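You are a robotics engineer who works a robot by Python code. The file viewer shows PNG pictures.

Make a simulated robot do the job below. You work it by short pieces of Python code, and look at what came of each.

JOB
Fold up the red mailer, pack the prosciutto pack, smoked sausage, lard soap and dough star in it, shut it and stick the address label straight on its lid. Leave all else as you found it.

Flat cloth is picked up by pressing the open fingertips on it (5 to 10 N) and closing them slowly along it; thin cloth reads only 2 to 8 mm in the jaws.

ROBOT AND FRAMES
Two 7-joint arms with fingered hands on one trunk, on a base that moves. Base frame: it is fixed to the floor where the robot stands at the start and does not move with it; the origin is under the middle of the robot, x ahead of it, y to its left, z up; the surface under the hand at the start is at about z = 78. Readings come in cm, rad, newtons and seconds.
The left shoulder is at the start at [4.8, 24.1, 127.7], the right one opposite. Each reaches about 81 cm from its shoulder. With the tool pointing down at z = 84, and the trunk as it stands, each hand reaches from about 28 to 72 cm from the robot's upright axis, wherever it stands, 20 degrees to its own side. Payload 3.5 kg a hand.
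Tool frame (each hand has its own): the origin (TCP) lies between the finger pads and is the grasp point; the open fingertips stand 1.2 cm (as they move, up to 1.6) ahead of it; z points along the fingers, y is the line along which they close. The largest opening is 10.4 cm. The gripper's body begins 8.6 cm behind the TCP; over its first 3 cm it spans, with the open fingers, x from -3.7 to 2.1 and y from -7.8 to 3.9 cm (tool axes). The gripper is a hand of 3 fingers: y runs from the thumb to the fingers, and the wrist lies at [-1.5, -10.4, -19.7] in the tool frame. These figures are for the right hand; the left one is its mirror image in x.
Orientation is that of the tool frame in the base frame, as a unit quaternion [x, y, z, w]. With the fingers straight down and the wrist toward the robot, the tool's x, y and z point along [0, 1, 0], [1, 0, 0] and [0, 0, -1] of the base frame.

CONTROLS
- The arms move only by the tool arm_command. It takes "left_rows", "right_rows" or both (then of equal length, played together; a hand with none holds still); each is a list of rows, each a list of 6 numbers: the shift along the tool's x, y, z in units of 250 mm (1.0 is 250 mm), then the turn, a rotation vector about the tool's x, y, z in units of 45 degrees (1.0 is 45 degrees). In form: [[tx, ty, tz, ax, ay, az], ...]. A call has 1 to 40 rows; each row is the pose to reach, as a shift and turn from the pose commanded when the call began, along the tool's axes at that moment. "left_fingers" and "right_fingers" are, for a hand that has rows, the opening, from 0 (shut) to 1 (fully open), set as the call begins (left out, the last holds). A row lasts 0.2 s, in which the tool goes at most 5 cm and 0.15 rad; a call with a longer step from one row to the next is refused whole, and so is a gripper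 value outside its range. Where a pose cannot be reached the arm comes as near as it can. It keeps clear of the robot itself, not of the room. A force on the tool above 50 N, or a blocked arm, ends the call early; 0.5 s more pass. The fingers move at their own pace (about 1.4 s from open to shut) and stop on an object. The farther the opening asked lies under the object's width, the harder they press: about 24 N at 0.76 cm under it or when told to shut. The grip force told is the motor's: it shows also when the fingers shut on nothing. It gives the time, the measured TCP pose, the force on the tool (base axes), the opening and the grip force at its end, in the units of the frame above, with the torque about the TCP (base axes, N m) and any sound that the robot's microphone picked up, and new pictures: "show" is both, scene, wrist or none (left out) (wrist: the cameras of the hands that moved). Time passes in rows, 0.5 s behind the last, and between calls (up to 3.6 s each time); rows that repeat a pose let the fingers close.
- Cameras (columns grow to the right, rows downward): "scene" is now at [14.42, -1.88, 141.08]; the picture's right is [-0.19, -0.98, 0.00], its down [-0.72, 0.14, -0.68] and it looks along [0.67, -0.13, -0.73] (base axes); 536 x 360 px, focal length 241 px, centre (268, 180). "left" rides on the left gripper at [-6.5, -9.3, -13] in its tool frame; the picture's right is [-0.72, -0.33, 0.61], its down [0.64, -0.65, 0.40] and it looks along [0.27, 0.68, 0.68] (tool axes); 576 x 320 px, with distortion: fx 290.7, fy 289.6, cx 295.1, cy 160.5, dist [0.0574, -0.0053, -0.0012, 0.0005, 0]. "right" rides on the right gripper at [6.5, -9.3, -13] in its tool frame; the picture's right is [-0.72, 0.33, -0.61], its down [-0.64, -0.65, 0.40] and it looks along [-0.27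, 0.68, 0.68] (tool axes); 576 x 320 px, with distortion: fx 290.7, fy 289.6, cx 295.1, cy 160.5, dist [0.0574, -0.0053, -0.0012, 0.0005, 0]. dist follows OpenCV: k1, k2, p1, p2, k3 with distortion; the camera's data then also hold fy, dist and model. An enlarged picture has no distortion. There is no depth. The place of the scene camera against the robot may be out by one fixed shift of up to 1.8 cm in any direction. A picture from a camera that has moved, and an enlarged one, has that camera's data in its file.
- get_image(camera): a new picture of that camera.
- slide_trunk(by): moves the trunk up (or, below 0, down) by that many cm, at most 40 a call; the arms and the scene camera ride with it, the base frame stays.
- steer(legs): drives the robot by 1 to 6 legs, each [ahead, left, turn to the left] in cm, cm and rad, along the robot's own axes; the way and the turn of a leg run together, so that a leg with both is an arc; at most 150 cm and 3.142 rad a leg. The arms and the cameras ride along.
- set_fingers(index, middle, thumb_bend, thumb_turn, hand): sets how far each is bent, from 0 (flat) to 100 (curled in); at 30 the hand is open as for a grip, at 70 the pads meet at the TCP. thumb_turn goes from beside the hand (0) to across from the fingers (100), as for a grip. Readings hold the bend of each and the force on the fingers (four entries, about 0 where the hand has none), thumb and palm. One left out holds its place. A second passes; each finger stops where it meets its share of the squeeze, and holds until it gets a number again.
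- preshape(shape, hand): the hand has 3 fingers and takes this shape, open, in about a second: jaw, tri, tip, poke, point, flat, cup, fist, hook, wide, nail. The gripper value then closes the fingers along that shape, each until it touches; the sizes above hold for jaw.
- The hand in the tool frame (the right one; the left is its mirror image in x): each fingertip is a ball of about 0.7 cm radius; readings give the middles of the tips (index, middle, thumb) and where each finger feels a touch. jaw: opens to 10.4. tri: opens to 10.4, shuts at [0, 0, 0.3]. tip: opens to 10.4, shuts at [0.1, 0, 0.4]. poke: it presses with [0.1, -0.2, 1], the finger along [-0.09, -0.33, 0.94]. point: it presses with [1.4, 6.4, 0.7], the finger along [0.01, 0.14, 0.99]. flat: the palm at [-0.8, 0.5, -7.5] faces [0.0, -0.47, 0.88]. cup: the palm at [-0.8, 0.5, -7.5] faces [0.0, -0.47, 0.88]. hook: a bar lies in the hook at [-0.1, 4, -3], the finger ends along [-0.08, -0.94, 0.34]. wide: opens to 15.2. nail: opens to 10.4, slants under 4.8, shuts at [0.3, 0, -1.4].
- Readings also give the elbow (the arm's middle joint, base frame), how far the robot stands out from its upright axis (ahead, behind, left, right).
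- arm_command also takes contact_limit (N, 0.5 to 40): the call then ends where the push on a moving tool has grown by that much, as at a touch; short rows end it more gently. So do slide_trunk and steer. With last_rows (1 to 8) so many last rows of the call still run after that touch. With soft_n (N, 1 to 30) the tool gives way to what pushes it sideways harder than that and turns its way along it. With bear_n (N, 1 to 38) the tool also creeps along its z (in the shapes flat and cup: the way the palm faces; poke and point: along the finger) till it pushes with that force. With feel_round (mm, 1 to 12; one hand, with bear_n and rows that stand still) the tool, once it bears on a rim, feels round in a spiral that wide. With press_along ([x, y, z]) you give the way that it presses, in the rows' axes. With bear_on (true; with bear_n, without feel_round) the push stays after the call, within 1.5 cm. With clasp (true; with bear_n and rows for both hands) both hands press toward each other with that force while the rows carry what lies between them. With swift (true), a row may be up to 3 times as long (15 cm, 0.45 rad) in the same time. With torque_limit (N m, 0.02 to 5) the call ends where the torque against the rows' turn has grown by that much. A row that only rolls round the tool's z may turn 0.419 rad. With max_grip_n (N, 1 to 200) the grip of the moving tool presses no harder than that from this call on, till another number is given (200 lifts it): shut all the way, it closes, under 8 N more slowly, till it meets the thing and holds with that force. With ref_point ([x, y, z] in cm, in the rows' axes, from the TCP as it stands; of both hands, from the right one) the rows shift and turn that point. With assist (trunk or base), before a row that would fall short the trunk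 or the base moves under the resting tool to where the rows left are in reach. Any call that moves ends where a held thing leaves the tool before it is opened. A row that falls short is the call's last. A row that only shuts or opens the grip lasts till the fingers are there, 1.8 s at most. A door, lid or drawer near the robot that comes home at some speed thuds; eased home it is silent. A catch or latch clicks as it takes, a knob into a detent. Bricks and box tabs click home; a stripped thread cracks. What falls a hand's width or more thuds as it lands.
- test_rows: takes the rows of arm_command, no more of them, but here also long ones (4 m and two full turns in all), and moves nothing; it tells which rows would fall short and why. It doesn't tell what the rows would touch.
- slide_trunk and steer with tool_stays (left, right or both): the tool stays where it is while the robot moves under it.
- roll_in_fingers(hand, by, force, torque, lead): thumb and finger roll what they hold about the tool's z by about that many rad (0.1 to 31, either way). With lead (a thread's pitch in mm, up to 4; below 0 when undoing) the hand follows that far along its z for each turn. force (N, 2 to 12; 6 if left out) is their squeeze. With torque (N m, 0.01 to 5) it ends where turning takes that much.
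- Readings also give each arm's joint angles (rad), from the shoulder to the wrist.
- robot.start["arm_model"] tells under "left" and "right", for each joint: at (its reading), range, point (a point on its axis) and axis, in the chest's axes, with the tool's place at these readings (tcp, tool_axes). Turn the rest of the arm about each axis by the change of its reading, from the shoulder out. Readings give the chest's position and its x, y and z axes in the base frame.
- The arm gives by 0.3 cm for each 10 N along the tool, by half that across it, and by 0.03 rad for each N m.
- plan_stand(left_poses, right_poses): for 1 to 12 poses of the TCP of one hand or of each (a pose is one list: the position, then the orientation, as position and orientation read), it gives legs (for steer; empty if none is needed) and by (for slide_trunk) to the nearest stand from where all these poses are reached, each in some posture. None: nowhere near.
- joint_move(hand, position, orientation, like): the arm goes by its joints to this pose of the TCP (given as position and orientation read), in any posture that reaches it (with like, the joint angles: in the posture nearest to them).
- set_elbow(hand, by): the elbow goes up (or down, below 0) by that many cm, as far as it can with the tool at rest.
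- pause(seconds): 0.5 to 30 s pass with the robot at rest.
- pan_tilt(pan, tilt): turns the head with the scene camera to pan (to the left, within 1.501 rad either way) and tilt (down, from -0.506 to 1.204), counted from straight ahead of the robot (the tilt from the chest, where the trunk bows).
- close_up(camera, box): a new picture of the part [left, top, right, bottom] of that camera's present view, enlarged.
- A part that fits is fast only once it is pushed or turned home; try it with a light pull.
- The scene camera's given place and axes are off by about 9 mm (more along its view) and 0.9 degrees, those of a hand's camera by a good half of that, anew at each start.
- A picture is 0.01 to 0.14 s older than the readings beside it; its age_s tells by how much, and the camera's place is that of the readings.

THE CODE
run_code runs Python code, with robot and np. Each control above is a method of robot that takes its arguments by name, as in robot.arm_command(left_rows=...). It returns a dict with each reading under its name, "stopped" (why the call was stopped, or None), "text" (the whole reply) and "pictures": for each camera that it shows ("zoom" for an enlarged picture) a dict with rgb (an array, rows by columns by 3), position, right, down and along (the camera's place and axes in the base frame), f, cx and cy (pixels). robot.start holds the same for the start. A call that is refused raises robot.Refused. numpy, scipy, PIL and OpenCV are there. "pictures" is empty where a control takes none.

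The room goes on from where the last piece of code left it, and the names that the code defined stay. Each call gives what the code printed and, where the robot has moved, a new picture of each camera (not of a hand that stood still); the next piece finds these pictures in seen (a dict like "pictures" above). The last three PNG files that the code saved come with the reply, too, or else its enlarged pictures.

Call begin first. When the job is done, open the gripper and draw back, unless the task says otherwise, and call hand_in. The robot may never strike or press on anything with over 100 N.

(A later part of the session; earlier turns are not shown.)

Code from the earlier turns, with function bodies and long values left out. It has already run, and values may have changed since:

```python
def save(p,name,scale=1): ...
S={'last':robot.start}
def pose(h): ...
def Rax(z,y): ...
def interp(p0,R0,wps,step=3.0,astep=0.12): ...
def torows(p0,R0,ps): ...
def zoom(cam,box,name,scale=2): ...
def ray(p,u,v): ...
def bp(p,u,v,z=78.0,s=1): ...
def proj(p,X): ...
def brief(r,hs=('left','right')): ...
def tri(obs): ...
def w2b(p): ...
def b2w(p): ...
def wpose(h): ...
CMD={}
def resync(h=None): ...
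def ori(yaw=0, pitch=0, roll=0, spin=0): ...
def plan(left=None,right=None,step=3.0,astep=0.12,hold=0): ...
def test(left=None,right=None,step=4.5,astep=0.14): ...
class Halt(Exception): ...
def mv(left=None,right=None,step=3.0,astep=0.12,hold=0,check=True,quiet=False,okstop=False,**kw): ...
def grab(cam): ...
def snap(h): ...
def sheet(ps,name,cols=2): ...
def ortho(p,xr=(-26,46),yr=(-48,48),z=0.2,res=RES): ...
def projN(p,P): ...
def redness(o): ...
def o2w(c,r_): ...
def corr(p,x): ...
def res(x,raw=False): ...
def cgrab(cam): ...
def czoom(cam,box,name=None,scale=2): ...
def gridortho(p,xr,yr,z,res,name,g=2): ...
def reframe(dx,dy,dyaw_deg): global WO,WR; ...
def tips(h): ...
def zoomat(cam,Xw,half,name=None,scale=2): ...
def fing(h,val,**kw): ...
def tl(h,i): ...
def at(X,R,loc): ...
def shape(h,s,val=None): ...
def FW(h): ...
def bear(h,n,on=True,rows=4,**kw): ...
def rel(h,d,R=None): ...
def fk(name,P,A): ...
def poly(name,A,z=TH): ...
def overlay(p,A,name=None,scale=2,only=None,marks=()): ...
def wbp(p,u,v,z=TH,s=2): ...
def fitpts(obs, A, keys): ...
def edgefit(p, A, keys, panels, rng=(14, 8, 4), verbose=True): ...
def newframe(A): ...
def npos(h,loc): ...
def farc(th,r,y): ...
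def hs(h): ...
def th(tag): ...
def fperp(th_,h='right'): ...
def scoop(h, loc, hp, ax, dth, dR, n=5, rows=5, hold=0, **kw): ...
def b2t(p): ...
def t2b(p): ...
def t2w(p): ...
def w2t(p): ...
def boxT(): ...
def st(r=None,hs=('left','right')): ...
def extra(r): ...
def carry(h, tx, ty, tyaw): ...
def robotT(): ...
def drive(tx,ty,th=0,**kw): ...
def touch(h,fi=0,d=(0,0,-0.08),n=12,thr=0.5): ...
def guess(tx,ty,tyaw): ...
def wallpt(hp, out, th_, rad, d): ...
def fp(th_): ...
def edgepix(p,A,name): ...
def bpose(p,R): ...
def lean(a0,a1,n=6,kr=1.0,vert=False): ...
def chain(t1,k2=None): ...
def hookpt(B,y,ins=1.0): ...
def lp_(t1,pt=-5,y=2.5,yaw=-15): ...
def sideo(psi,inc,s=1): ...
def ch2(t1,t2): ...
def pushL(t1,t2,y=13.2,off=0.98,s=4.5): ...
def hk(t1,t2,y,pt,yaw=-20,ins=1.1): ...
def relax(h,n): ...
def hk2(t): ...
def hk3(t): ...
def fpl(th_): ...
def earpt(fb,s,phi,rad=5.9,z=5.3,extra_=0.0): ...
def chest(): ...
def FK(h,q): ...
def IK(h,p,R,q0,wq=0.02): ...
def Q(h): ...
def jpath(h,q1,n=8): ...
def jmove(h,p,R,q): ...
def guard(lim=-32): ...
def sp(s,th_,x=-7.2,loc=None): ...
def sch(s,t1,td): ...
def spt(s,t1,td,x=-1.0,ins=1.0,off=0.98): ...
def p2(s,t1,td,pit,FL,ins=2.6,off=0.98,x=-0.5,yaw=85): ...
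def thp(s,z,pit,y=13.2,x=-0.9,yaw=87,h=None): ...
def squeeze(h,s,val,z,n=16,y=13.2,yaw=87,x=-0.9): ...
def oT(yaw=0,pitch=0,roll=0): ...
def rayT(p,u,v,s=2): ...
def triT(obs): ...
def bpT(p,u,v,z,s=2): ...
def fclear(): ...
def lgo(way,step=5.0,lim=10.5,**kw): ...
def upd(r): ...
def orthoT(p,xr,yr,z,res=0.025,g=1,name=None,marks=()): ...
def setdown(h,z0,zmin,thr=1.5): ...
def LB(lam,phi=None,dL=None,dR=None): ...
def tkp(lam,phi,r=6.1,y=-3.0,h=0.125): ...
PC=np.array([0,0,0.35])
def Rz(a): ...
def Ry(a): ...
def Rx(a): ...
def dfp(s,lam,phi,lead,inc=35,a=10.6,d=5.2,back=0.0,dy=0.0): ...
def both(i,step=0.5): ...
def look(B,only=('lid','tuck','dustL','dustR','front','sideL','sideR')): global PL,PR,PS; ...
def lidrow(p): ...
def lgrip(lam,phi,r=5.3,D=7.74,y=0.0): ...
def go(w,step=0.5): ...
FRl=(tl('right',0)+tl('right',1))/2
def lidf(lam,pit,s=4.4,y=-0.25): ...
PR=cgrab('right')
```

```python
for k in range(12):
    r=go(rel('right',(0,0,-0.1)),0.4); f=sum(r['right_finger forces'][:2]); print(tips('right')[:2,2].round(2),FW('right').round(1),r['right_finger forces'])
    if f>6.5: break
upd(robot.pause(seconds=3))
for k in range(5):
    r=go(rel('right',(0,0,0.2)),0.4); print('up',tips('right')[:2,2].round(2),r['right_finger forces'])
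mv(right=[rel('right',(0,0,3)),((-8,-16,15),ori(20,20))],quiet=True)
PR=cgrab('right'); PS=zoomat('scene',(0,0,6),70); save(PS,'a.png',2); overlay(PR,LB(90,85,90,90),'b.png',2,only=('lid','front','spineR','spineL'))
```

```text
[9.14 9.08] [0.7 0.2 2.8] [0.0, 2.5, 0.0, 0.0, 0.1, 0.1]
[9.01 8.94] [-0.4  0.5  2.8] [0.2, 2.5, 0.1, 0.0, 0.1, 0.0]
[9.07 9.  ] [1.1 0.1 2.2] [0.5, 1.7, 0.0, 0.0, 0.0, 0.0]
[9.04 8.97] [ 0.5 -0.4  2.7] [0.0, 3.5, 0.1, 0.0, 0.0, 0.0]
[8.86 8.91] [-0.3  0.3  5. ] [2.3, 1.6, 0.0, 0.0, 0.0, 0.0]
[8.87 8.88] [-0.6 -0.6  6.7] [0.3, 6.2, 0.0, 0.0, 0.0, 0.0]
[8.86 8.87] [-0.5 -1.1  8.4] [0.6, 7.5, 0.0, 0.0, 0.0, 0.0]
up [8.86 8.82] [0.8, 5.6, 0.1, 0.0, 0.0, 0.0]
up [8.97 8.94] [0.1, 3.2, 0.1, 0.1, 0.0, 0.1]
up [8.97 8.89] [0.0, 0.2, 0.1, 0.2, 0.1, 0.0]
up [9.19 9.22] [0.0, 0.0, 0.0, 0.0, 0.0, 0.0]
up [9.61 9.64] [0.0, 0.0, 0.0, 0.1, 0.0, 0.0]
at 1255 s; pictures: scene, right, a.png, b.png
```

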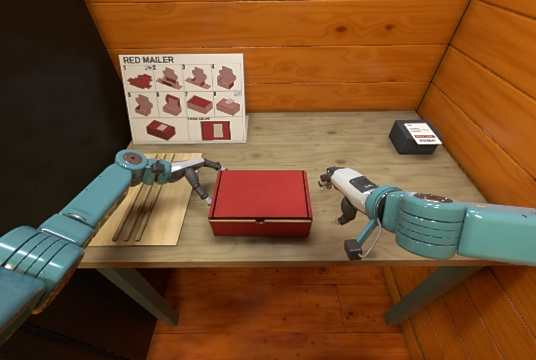

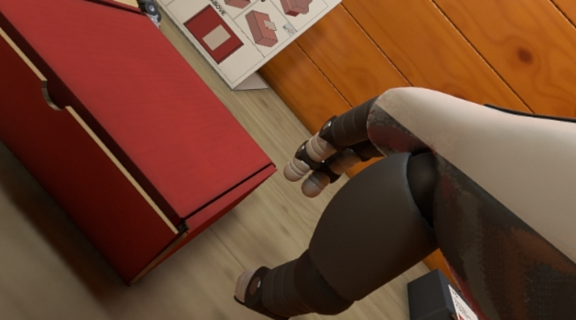

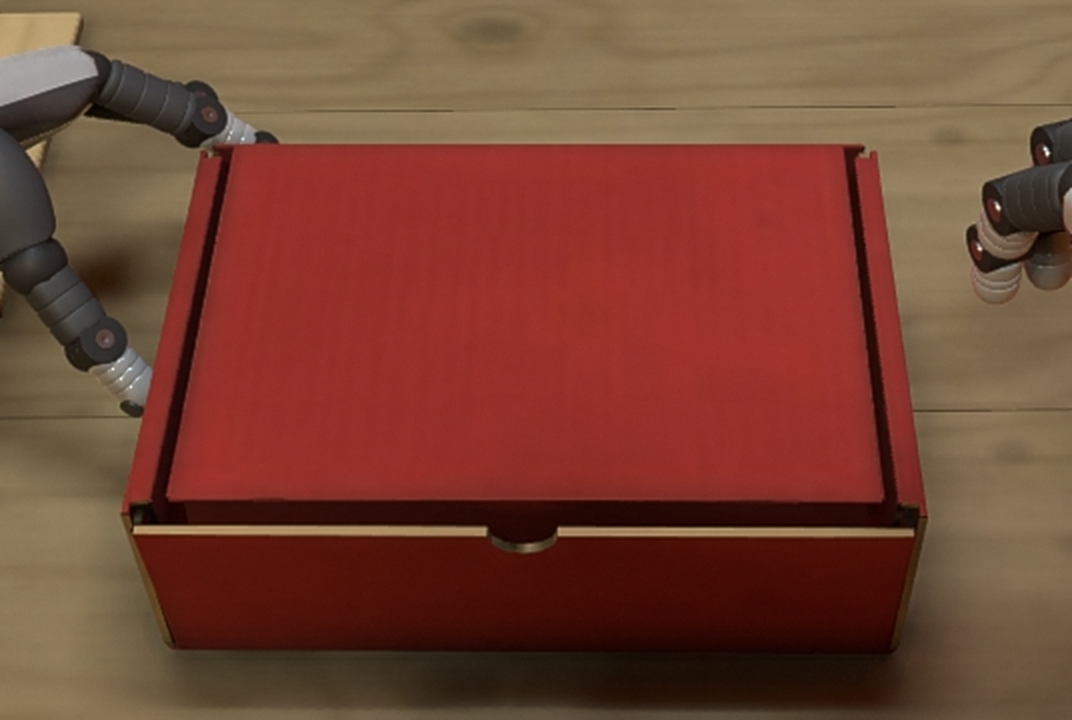

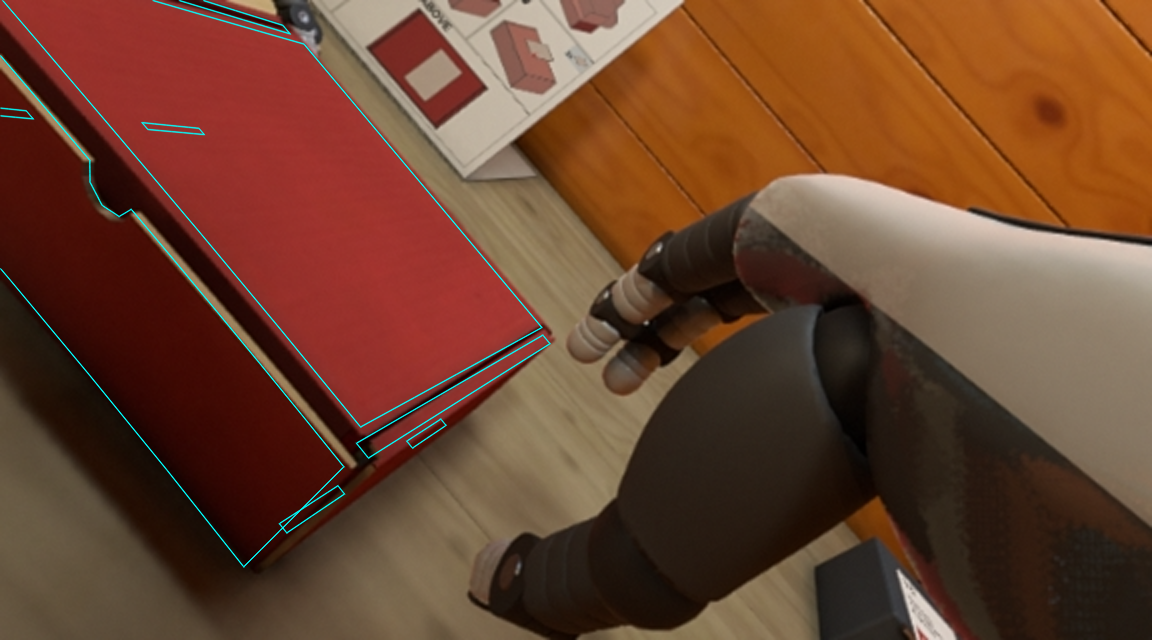

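```python
resync()
lgo([rel('left',(1.2,0.5,0)),rel('left',(1.2,4.5,3)),rel('left',(0.5,4,11))],step=2.5,lim=9.5)
r=upd(robot.pan_tilt(pan=-0.45,tilt=0.7))
D1=zoomat('scene',t2w([42,-34,6]),42); save(D1,'a.png',2)
print(robotT(),Q('right'),b2t(r['right_elbow']))
```

```text
t 1260.5 stopped: None
  l [ 4.82 16.33 16.18] dp [ 0.1   0.09 -0.11] da 0.2 F [-0.2  0.1  0.1] w 9.29 ff [0.0, 0.0, 0.1, 0.0, 0.0, 0.1] elbT [-11.  56.  27.]
  T [20.6 36.6 16.2] [ 1.06  0.5  -0.55  0.95  1.66 -1.21 -0.08] clear [22, 20, 18, 18, 18, 18, 18]
(array([-41.6,  19. ]), np.float64(0.07422754586033105)) [ 1.25  0.95 -1.51  2.33  0.21 -1.13  1.32] [-16.78 -28.15  32.45]
at 1262 s; pictures: scene, left, a.png
```

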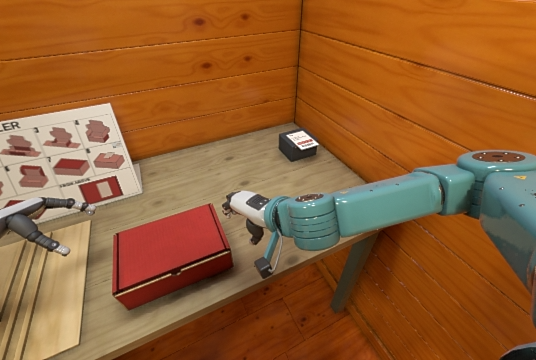

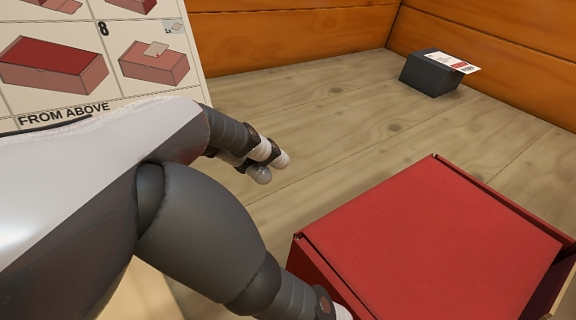

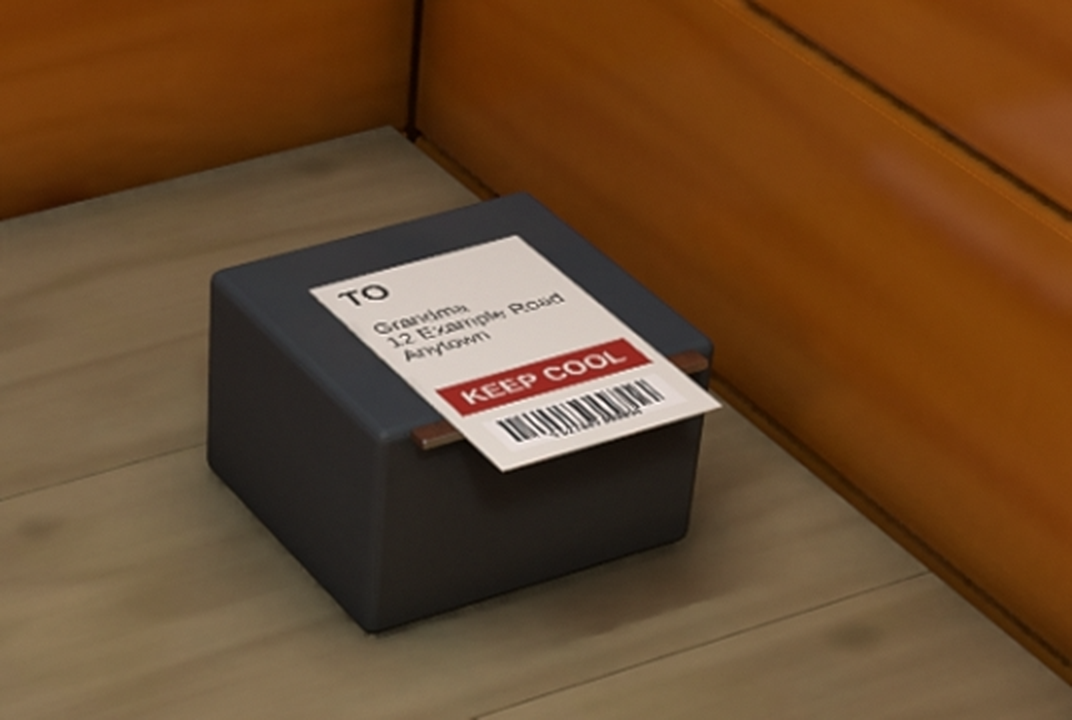

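```python
D2=czoom('left',[385,35,495,105],'a.png',2)
```

```text
at 1262 s; pictures: a.png
```

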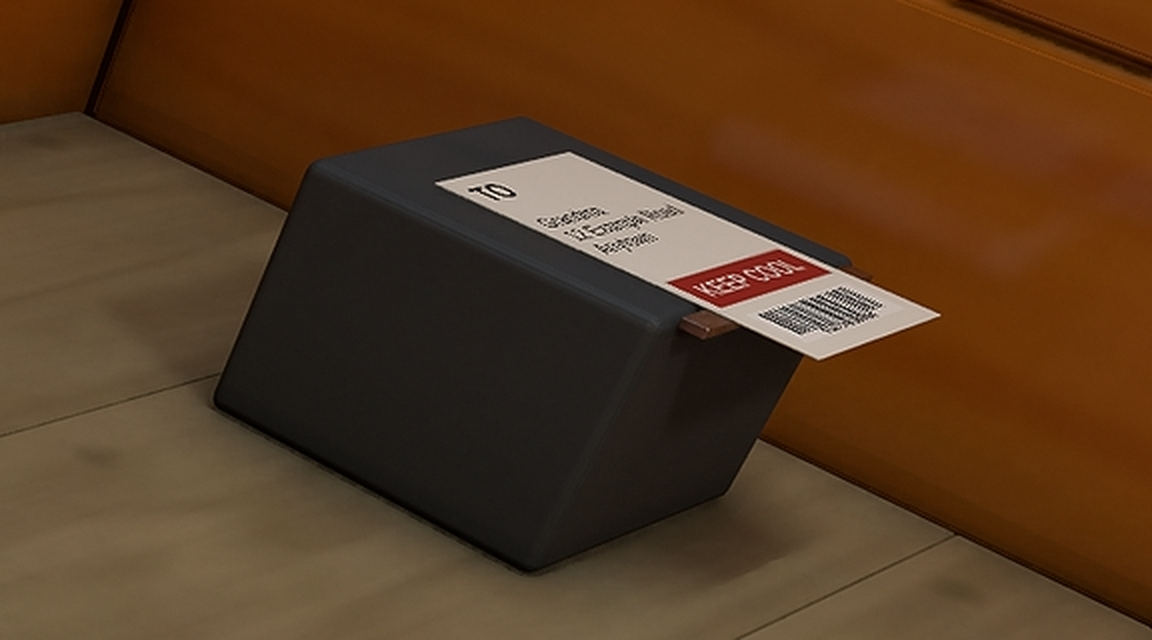

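```python
pts={'BL':(308,289,433,183),'BR':(517,235,571,151),'FR':(722,405,942,316),'FL':(501,471,818,360),'edgeFL':(422,441,701,331),'footFL':(370,632,530,574),'footFR':(688,537,724,494),'tablecorner':(390,126,80,111)}
LP={}
for k,(a,b,c,d) in pts.items():
    X,e=triT([(D1,a,b),(D2,c,d)]); LP[k]=X; print(k,X.round(2),round(e,2))
print(np.linalg.norm(LP['BL']-LP['FL']),np.linalg.norm(LP['FL']-LP['FR']))
```

```text
BL [ 46.5  -28.38   7.56] 0.1
BR [ 46.37 -35.93   7.57] 0.1
FR [ 35.14 -35.95   7.55] 0.13
FL [ 35.19 -28.36   7.56] 0.08
edgeFL [ 37.79 -27.3    7.36] 0.1
footFL [ 38.5  -26.39   0.23] 0.13
footFR [ 38.45 -38.07   0.13] 0.11
tablecorner [ 66.8  -43.73   0.03] 0.11
11.306306762930207 7.592092147723988
at 1262 s; pictures: none, as the robot has not moved
```

```python
def rgo(way,step=4.0,lim=-35,**kw):
    t=test(right=way)
    if not t.startswith('every row is in reach'): print(t); raise Halt('reach')
    e0=b2t(S['last']['right_elbow'])[1]; es=[]
    for w in plan(None,way,step,0.25)['right']:
        r=mv(right=[w],check=False,quiet=True,**kw); e=b2t(r['right_elbow'])[1]; es.append(round(e))
        if e<lim and e<e0: st(r,('right',)); raise Halt('elbow %.1f'%e)
        e0=e
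    st(r,('right',)); print('  T',w2t(wpose('right')[0]).round(1),Q('right'),'elbow y',es); return r
rgo([(t2w([18,-4,15]),oT(5,40)),(t2w([22,-12,14]),oT(0,60))],right_fingers=0.2)
r=upd(robot.set_elbow(hand='right',by=-10)); resync('right'); print(b2t(r['right_elbow']),Q('right'))
```

```text
t 1267.6 stopped: None
  r [  8.29 -32.19  13.89] dp [-0.07 -0.02 -0.11] da 0.2 F [ 0.9  0.6 -0.2] w 2.18 ff [0.0, 0.0, 0.0, 0.0, 0.1, 0.0] elbT [-20. -28.  27.]
  T [ 21.9 -12.   13.9] [ 0.89  0.95 -1.33  1.63 -1.05 -0.88  2.22] elbow y [-29, -29, -29, -28, -29, -29, -28]
[-26.36 -22.76  17.12] [ 0.36  0.66 -0.46  1.64 -1.21 -0.42  1.88]
at 1269 s; pictures: scene, right
```

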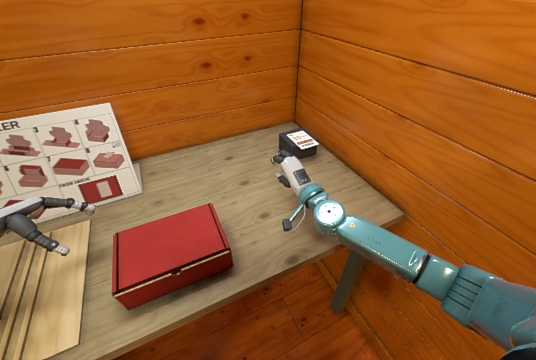

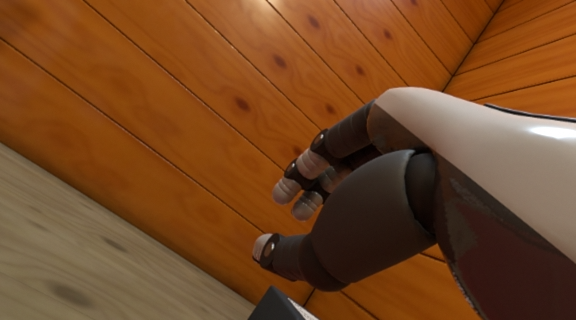

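```python
drive(-34,9)
r=upd(robot.pan_tilt(pan=-0.45,tilt=0.7))
LX,LY,LZ=35.15,-32.15,7.5
Rp=oT(0,64)
pick=at(t2w([LX+1.2,LY,LZ]),Rp,PC)
print(test(right=[at(t2w([LX-3,LY,LZ+0.3]),Rp,PC),pick]))
rgo([at(t2w([LX-3.5,LY,LZ+0.3]),Rp,PC)],step=3)
D3=cgrab('right'); save(D3,'a.png',2); D4=zoomat('scene',t2w([36,-32,7]),45); save(D4,'b.png',2); print(w2t(tips('right')).round(2))
```

```text
t 1270.8 stopped: None
  l [12.67  6.74 16.19] dp [0. 0. 0.] da 0.0 F [-0.1 -0.1  0.2] w 9.29 ff [0.1, 0.0, 0.0, 0.1, 0.1, 0.1] elbT [-4. 46. 26.]
  r [ 16.4  -41.57  13.89] dp [0. 0. 0.] da 0.0 F [-0.8  0.8 -0.4] w 2.18 ff [0.1, 0.0, 0.0, 0.0, 0.0, 0.0] elbT [-19. -33.  17.]
robot (array([-33.89,   8.57]), np.float64(0.016931766347248675))
every row is in reach
t 1275.8 stopped: None
  r [ 18.3  -52.     7.95] dp [-0.26 -0.11 -0.  ] da 0.3 F [ 0.1  0.1 -0.1] w 2.18 ff [0.0, 0.0, 0.0, 0.0, 0.0, 0.1] elbT [-16. -35.  20.]
  T [ 31.1 -32.2   8. ] [ 0.54  0.76 -0.72  1.1  -2.   -0.63  2.95] elbow y [-32, -33, -34, -34, -35]
[[ 32.25 -31.69   9.39]
 [ 32.15 -33.35   9.36]
 [ 30.53 -32.25   6.23]]
at 1276 s; pictures: scene, right, left, a.png, b.png
```

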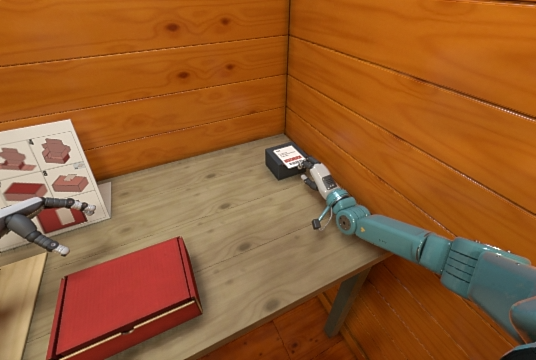

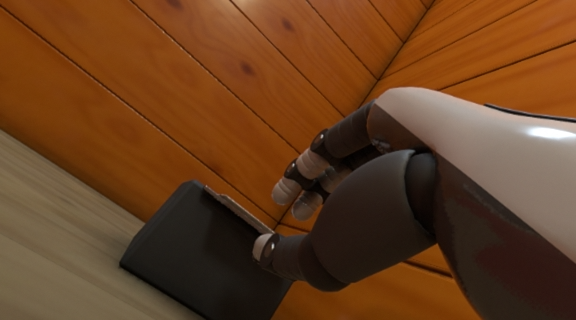

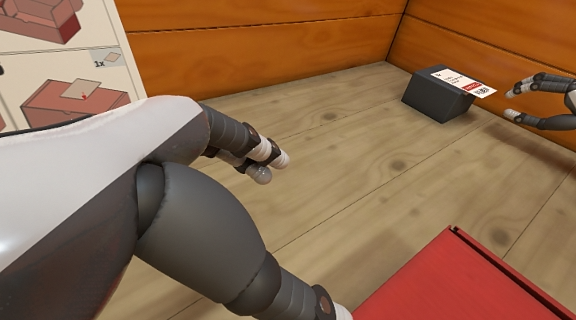

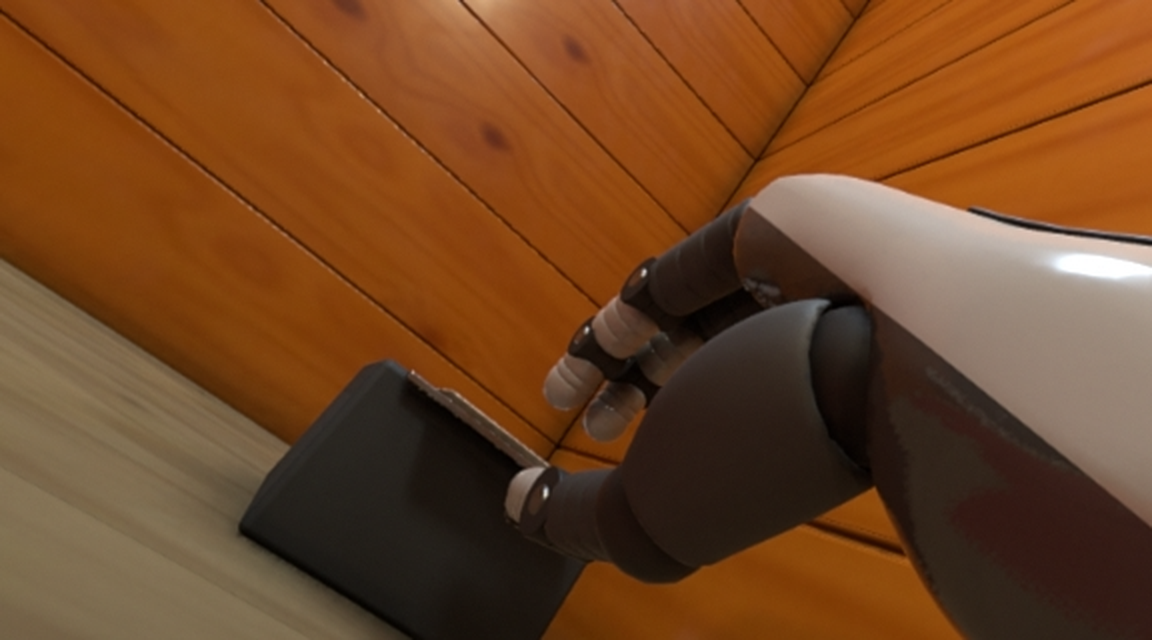

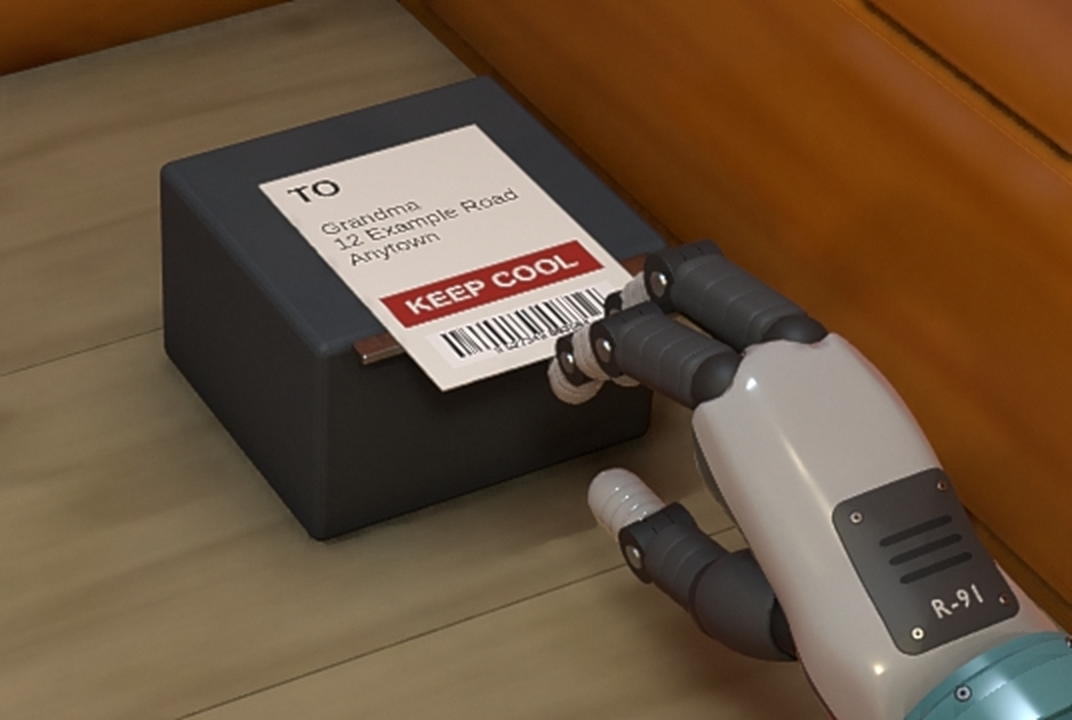

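```python
D5=czoom('right',[180,165,300,245],'a.png',2); D6=czoom('left',[425,55,555,130],'b.png',2)
for k in ('FL','FR','edgeFL'): print(k,(projN(D5,t2b(LP[k]))[0][0]*2).round(0),(projN(D6,t2b(LP[k]))[0][0]*2).round(0),(projN(D4,t2b(LP[k]))[0][0]*2).round(0))
```

```text
FL [348. 162.] [514. 382.] [439. 396.]
FR [1014.  682.] [639. 318.] [672. 323.]
edgeFL [199. 111.] [385. 347.] [361. 361.]
at 1276 s; pictures: a.png, b.png
```

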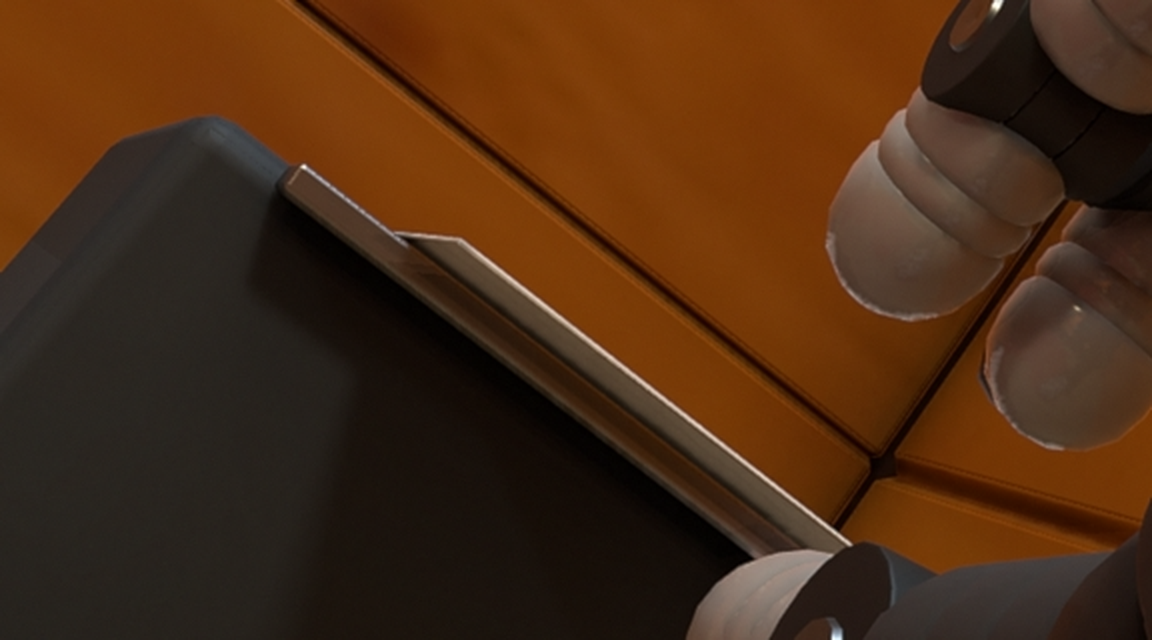

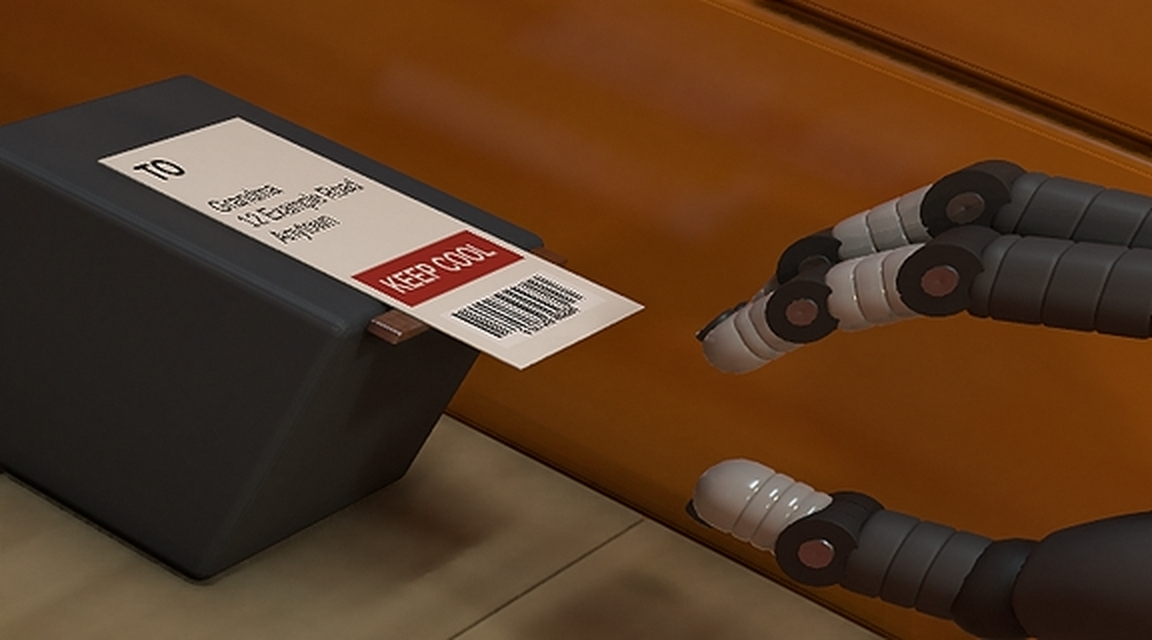

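```python
for k,o in {'FL':[(D5,459,237),(D6,521,369),(D4,442,391)],'FL56':[(D5,459,237),(D6,521,369)],'FL54':[(D5,459,237),(D4,442,391)],'edge':[(D5,303,165),(D6,395,335),(D4,364,357)],'BL':[(D6,97,159),(D4,257,185)],'BR':[(D6,239,117),(D4,475,124)]}.items():
    X,e=triT(o); print(k,X.round(2),round(e,2))
tp_=tips('right')
for D in (D5,D6,D4): print((projN(D,w2b(tp_))[0]*2).round(0).tolist())
print(w2t(tp_).round(2))
```

```text
FL [ 35.42 -29.08   7.55] 0.48
FL56 [ 35.43 -29.47   7.58] 0.08
FL54 [ 35.55 -29.1    7.48] 0.45
edge [ 37.94 -27.95   7.42] 0.46
BL [ 46.4  -28.35   7.88] 0.06
BR [ 46.32 -35.93   7.85] 0.02
[[904.0, 238.0], [1061.0, 371.0], [787.0, 674.0]]
[[742.0, 341.0], [770.0, 329.0], [740.0, 491.0]]
[[604.0, 368.0], [658.0, 354.0], [646.0, 489.0]]
[[ 32.25 -31.69   9.39]
 [ 32.15 -33.35   9.36]
 [ 30.53 -32.25   6.23]]
at 1276 s; pictures: none, as the robot has not moved
```

```python
LX,LY,LZ=35.38,-33.2,7.55
pick=at(t2w([LX+1.25,LY,LZ]),Rp,PC)
rgo([at(t2w([LX-2,LY,LZ]),Rp,PC),pick],step=1.2,lim=-37.5); r=mv(right=[(None,None)],hold=2,check=False)
print(w2t(tips('right')).round(2))
a=czoom('right',[190,150,350,270]); b=czoom('left',[425,55,555,130]); sheet([a,b],'a.png',1)
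```

```text
right hand would fall short: row 2 (row 2: joint 7 at its end (1 is at the shoulder); short by 2.1 cm and 0.0 rad; another posture of the arm reaches the last pose; with assist the robot looks for a place from which the rows are in reach)
Traceback (most recent call last):
  File "code195", line 3, in <module>
    rgo([at(t2w([LX-2,LY,LZ]),Rp,PC),pick],step=1.2,lim=-37.5); r=mv(right=[(None,None)],hold=2,check=False)
    ~~~^^^^^^^^^^^^^^^^^^^^^^^^^^^^^^^^^^^^^^^^^^^^^^^^^^^^^^^
  File "code191", line 3, in rgo
    if not t.startswith('every row is in reach'): print(t); raise Halt('reach')
                                                            ^^^^^^^^^^^^^^^^^^^
Halt: reach
at 1276 s; pictures: scene
```

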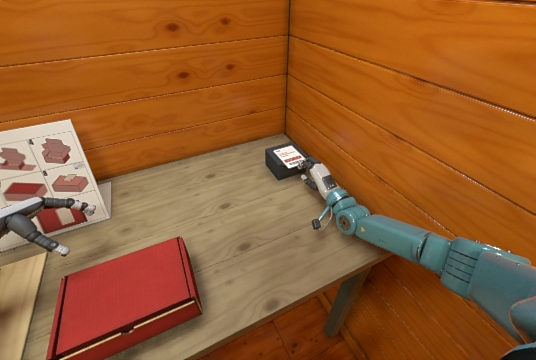

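```python
rgo([at(t2w([27,-27,12]),Rp,PC),at(t2w([24,-20,19]),Rp,PC)],step=4,lim=-37)
tp,tR=CMD['right']; q0=Q('right').copy(); q0[4]+=np.pi; q0[5]*=-1; q0[6]-=np.pi
q1,e=IK('right',tp,tR,q0,wq=0.05); print(q1.round(2),round(e,3))
qq=Q('right')
for s in np.linspace(0,1,9):
    P,R,pts=FK('right',qq+(q1-qq)*s); print(w2t(P).round(0),w2t(P+R.apply([6.5,-9.3,-13])).round(0),w2t(pts[3]).round(0))
```

```text
t 1280.5 stopped: None
  r [ 10.19 -40.14  19.13] dp [-0.2  -0.06 -0.02] da 0.2 F [ 0.7 -0.2  0. ] w 2.18 ff [0.0, 0.1, 0.0, 0.0, 0.0, 0.0] elbT [-24. -35.  18.]
  T [ 23.5 -20.1  19.1] [ 0.18  0.74 -0.39  1.98 -1.08 -0.56  1.69] elbow y [-35, -35, -35, -35, -34, -35]
[ 0.18  0.74 -0.39  1.98  2.06  0.56 -1.45] 0.0
[ 24. -20.  19.] [  8. -14.  16.] [-23. -35.  18.]
[ 23. -17.  15.] [  6. -13.  15.] [-23. -35.  18.]
[ 22. -13.  14.] [  4. -12.  14.] [-23. -35.  18.]
[ 20. -10.  14.] [  3. -12.  15.] [-23. -35.  18.]
[20. -9. 17.] [  3. -12.  15.] [-23. -35.  18.]
[20. -9. 20.] [  3. -11.  16.] [-23. -35.  18.]
[ 21. -12.  22.] [  5. -12.  17.] [-23. -35.  18.]
[ 23. -16.  22.] [  6. -12.  17.] [-23. -35.  18.]
[ 24. -20.  19.] [  8. -14.  16.] [-23. -35.  18.]
at 1280 s; pictures: scene, right
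```

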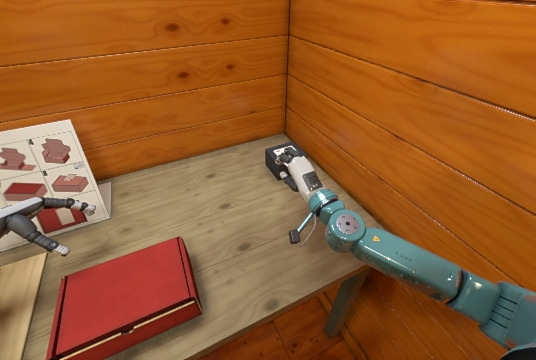

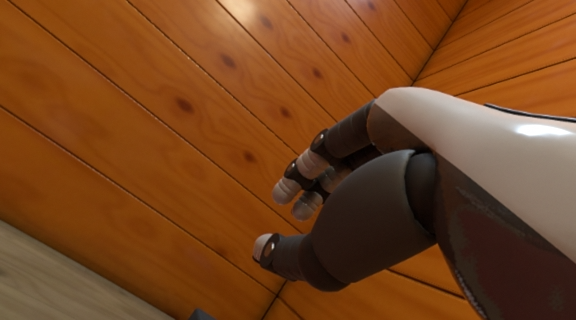

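```python
jmove('right',tp,tR,q1)
rgo([at(t2w([29,-29,11]),Rp,PC),at(t2w([LX-2.5,LY,LZ]),Rp,PC)],step=3,lim=-37.5)
rgo([pick],step=1.2,lim=-37.5); r=mv(right=[(None,None)],hold=2,check=False)
print(w2t(tips('right')).round(2))
a=czoom('right',[190,150,350,270]); b=czoom('left',[425,55,555,130]); sheet([a,b],'a.png',1)
```

```text
t 1284.5 stopped: None
  r [ 10.43 -40.07  19.22] dp [0. 0. 0.] da 0.0 F [ 0.5  0.8 -0.3] w 2.18 ff [0.0, 0.1, 0.0, 0.1, 0.0, 0.0] elbT [-23. -35.  18.]
[ 0.2   0.76 -0.41  1.98  2.06  0.57 -1.43]
t 1290.1 stopped: None
  r [ 19.75 -52.92   7.67] dp [-0.08 -0.03 -0.03] da 0.2 F [-0.4 -0.4  0.1] w 2.18 ff [0.0, 0.1, 0.0, 0.0, 0.1, 0.1] elbT [-14. -34.  20.]
  T [ 32.5 -33.2   7.7] [ 0.61  0.72 -0.74  0.98  1.05  0.64 -0.09] elbow y [-35, -34, -34, -35, -35, -35, -34, -34]
t 1292.7 stopped: None
  r [ 23.47 -52.93   7.66] dp [-0.11 -0.2  -0.04] da 0.2 F [ 0.4 -0.5 -0.4] w 2.18 ff [0.0, 0.0, 0.1, 0.0, 0.0, 0.1] elbT [-10. -31.  22.]
  T [ 36.2 -33.4   7.7] [ 0.79  0.61 -0.85  0.68  0.94  0.69  0.08] elbow y [-33, -33, -32, -31]
t 1293.4 stopped: None
  r [ 23.47 -52.9    7.62] dp [-0.11 -0.17 -0.08] da 0.2 F [ 0.7 -0.7  0.1] w 2.18 ff [0.1, 0.0, 0.0, 0.0, 0.0, 0.0] elbT [-10. -31.  22.]
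[[ 37.38 -32.82   9.06]
 [ 37.28 -34.48   9.03]
 [ 35.65 -33.37   5.91]]
at 1293 s; pictures: scene, right, a.png
```

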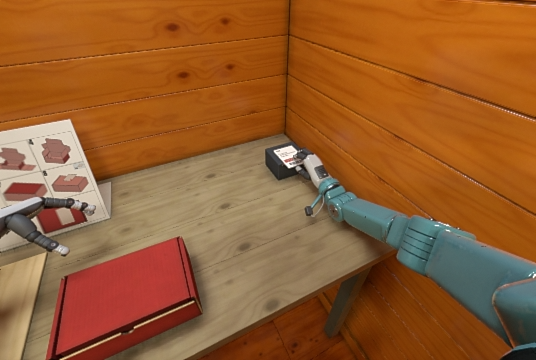

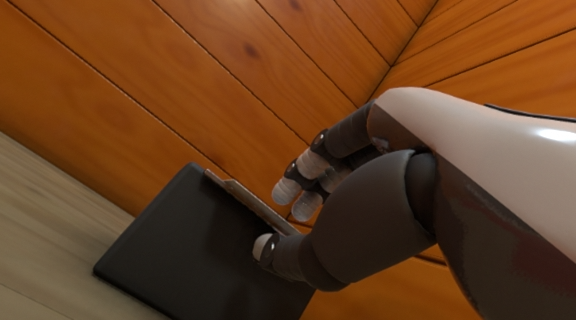

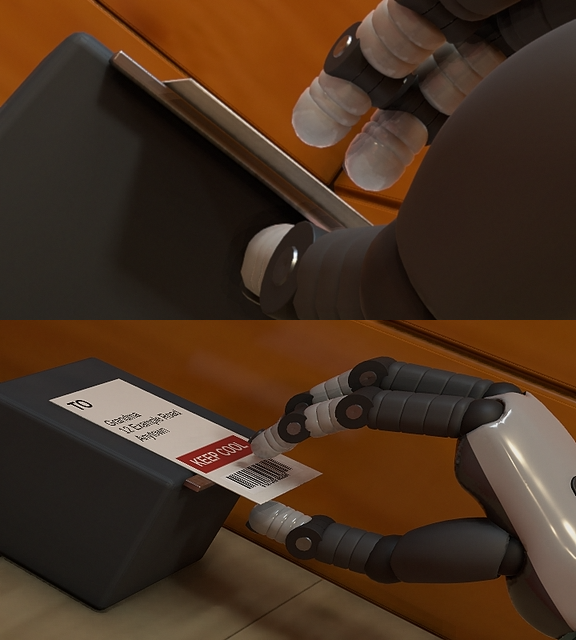

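```python
r=mv(right=[rel('right',(0.12,0.1,0.05))],hold=10,check=False,right_fingers=0.0,max_grip_n=8); print(r['right_touch'],w2t(tips('right')).round(2))
a=czoom('right',[190,150,350,270]); b=czoom('left',[425,55,555,130]); sheet([a,b],'a.png',1)
```

```text
t 1295.7 stopped: None
  r [ 23.59 -52.71   7.78] dp [-0.11 -0.08  0.03] da 0.4 F [ 0.3 -0.3  0.4] w 0.0 ff [5.3, 3.8, 0.0, 0.0, 8.1, 0.0] elbT [-10. -31.  21.]
[[0.58, 0.15, 0.55], [-1.32, 0.27, 0.85], [0.02, -0.37, -0.62]] [[ 36.93 -32.56   8.18]
 [ 36.91 -34.31   8.26]
 [ 36.26 -33.16   6.97]]
at 1296 s; pictures: scene, right, a.png
```

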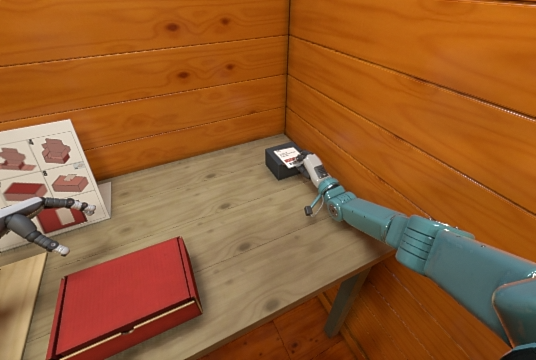

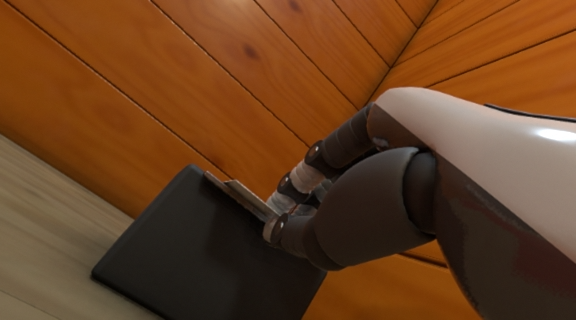

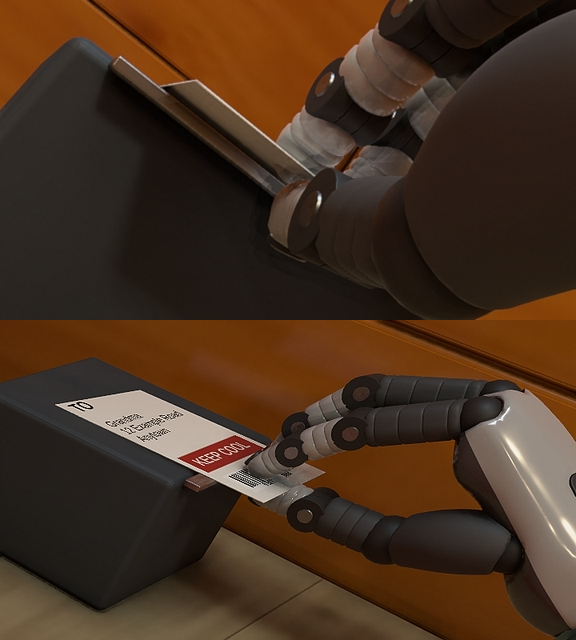

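```python
for dx,dz,pt in [(-0.5,0.1,64),(-1.2,0.3,65),(-2.5,1.0,68),(-4,2.5,73)]:
    r=mv(right=[at(t2w([LX+1.35+dx,LY+0.1,LZ+0.05+dz]),oT(0,pt),PC)],step=0.4,astep=0.05,quiet=True); print(dx,FW('right').round(1),r['right_finger forces'],r['right_touch'])
b=czoom('left',[415,40,565,125]); a=zoomat('scene',t2w([36,-32,8]),45); sheet([a,b],'a.png',1)
```

```text
-0.5 [-0.  -0.9  1. ] [4.9, 4.1, 0.0, 0.0, 8.1, 0.1] [[0.56, 0.18, 0.58], [-1.36, 0.26, 0.9], [-0.03, -0.44, -0.5]]
-1.2 [ 0.9 -0.2  0.5] [4.8, 3.0, 0.0, 0.1, 7.1, 0.0] [[0.62, 0.07, 0.63], [-1.14, 0.13, 0.65], [0.02, -0.33, -0.39]]
-2.5 [0.8 0.8 0.9] [3.9, 2.4, 0.0, 0.0, 6.0, 0.0] [[0.59, -0.07, 0.55], [-1.06, -0.02, 0.52], [0.0, -0.12, 0.12]]
-4 [ 0.6  0.  -0.7] [3.7, 2.4, 0.0, 0.0, 6.0, 0.0] [[0.63, -0.02, 0.39], [-1.13, -0.03, 0.4], [0.0, 0.0, 0.17]]
at 1300 s; pictures: scene, right, a.png
```

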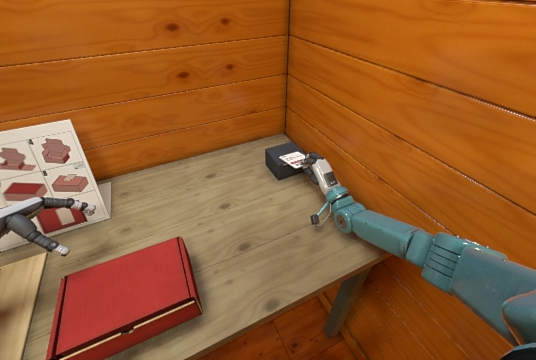

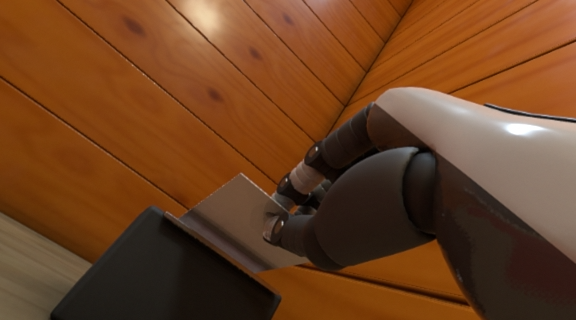

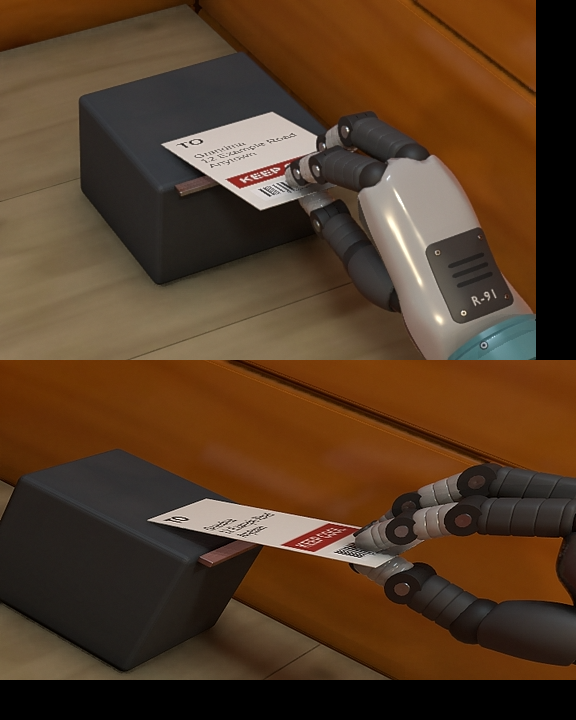

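```python
rgo([at(t2w([31,-32,14]),oT(0,73),PC),at(t2w([24,-18,17]),oT(0,70),PC),at(t2w([17,-6,18]),oT(0,68),PC)],step=2.5,lim=-37.5)
print(S['last']['right_touch'])
E1=czoom('right',[130,140,370,320],'a.png',2); E2=cgrab('left'); save(E2,'b.png',2)
```

```text
t 1310.4 stopped: None
  r [  2.62 -26.39  18.04] dp [-0.16  0.01 -0.09] da 0.5 F [-1.   0.2 -0.1] w 0.0 ff [4.5, 2.2, 0.1, 0.1, 6.8, 0.0] elbT [-27. -25.  13.]
  T [16.5 -6.  18. ] [ 0.05  0.37 -0.58  2.1   1.7   0.68 -1.62] elbow y [-35, -36, -35, -35, -35, -34, -33, -32, -31, -30, -29, -28, -27, -26, -25]
[[0.59, 0.04, 0.27], [-1.09, -0.06, 0.29], [0.08, -0.07, 0.33]]
at 1310 s; pictures: scene, right, a.png, b.png
```

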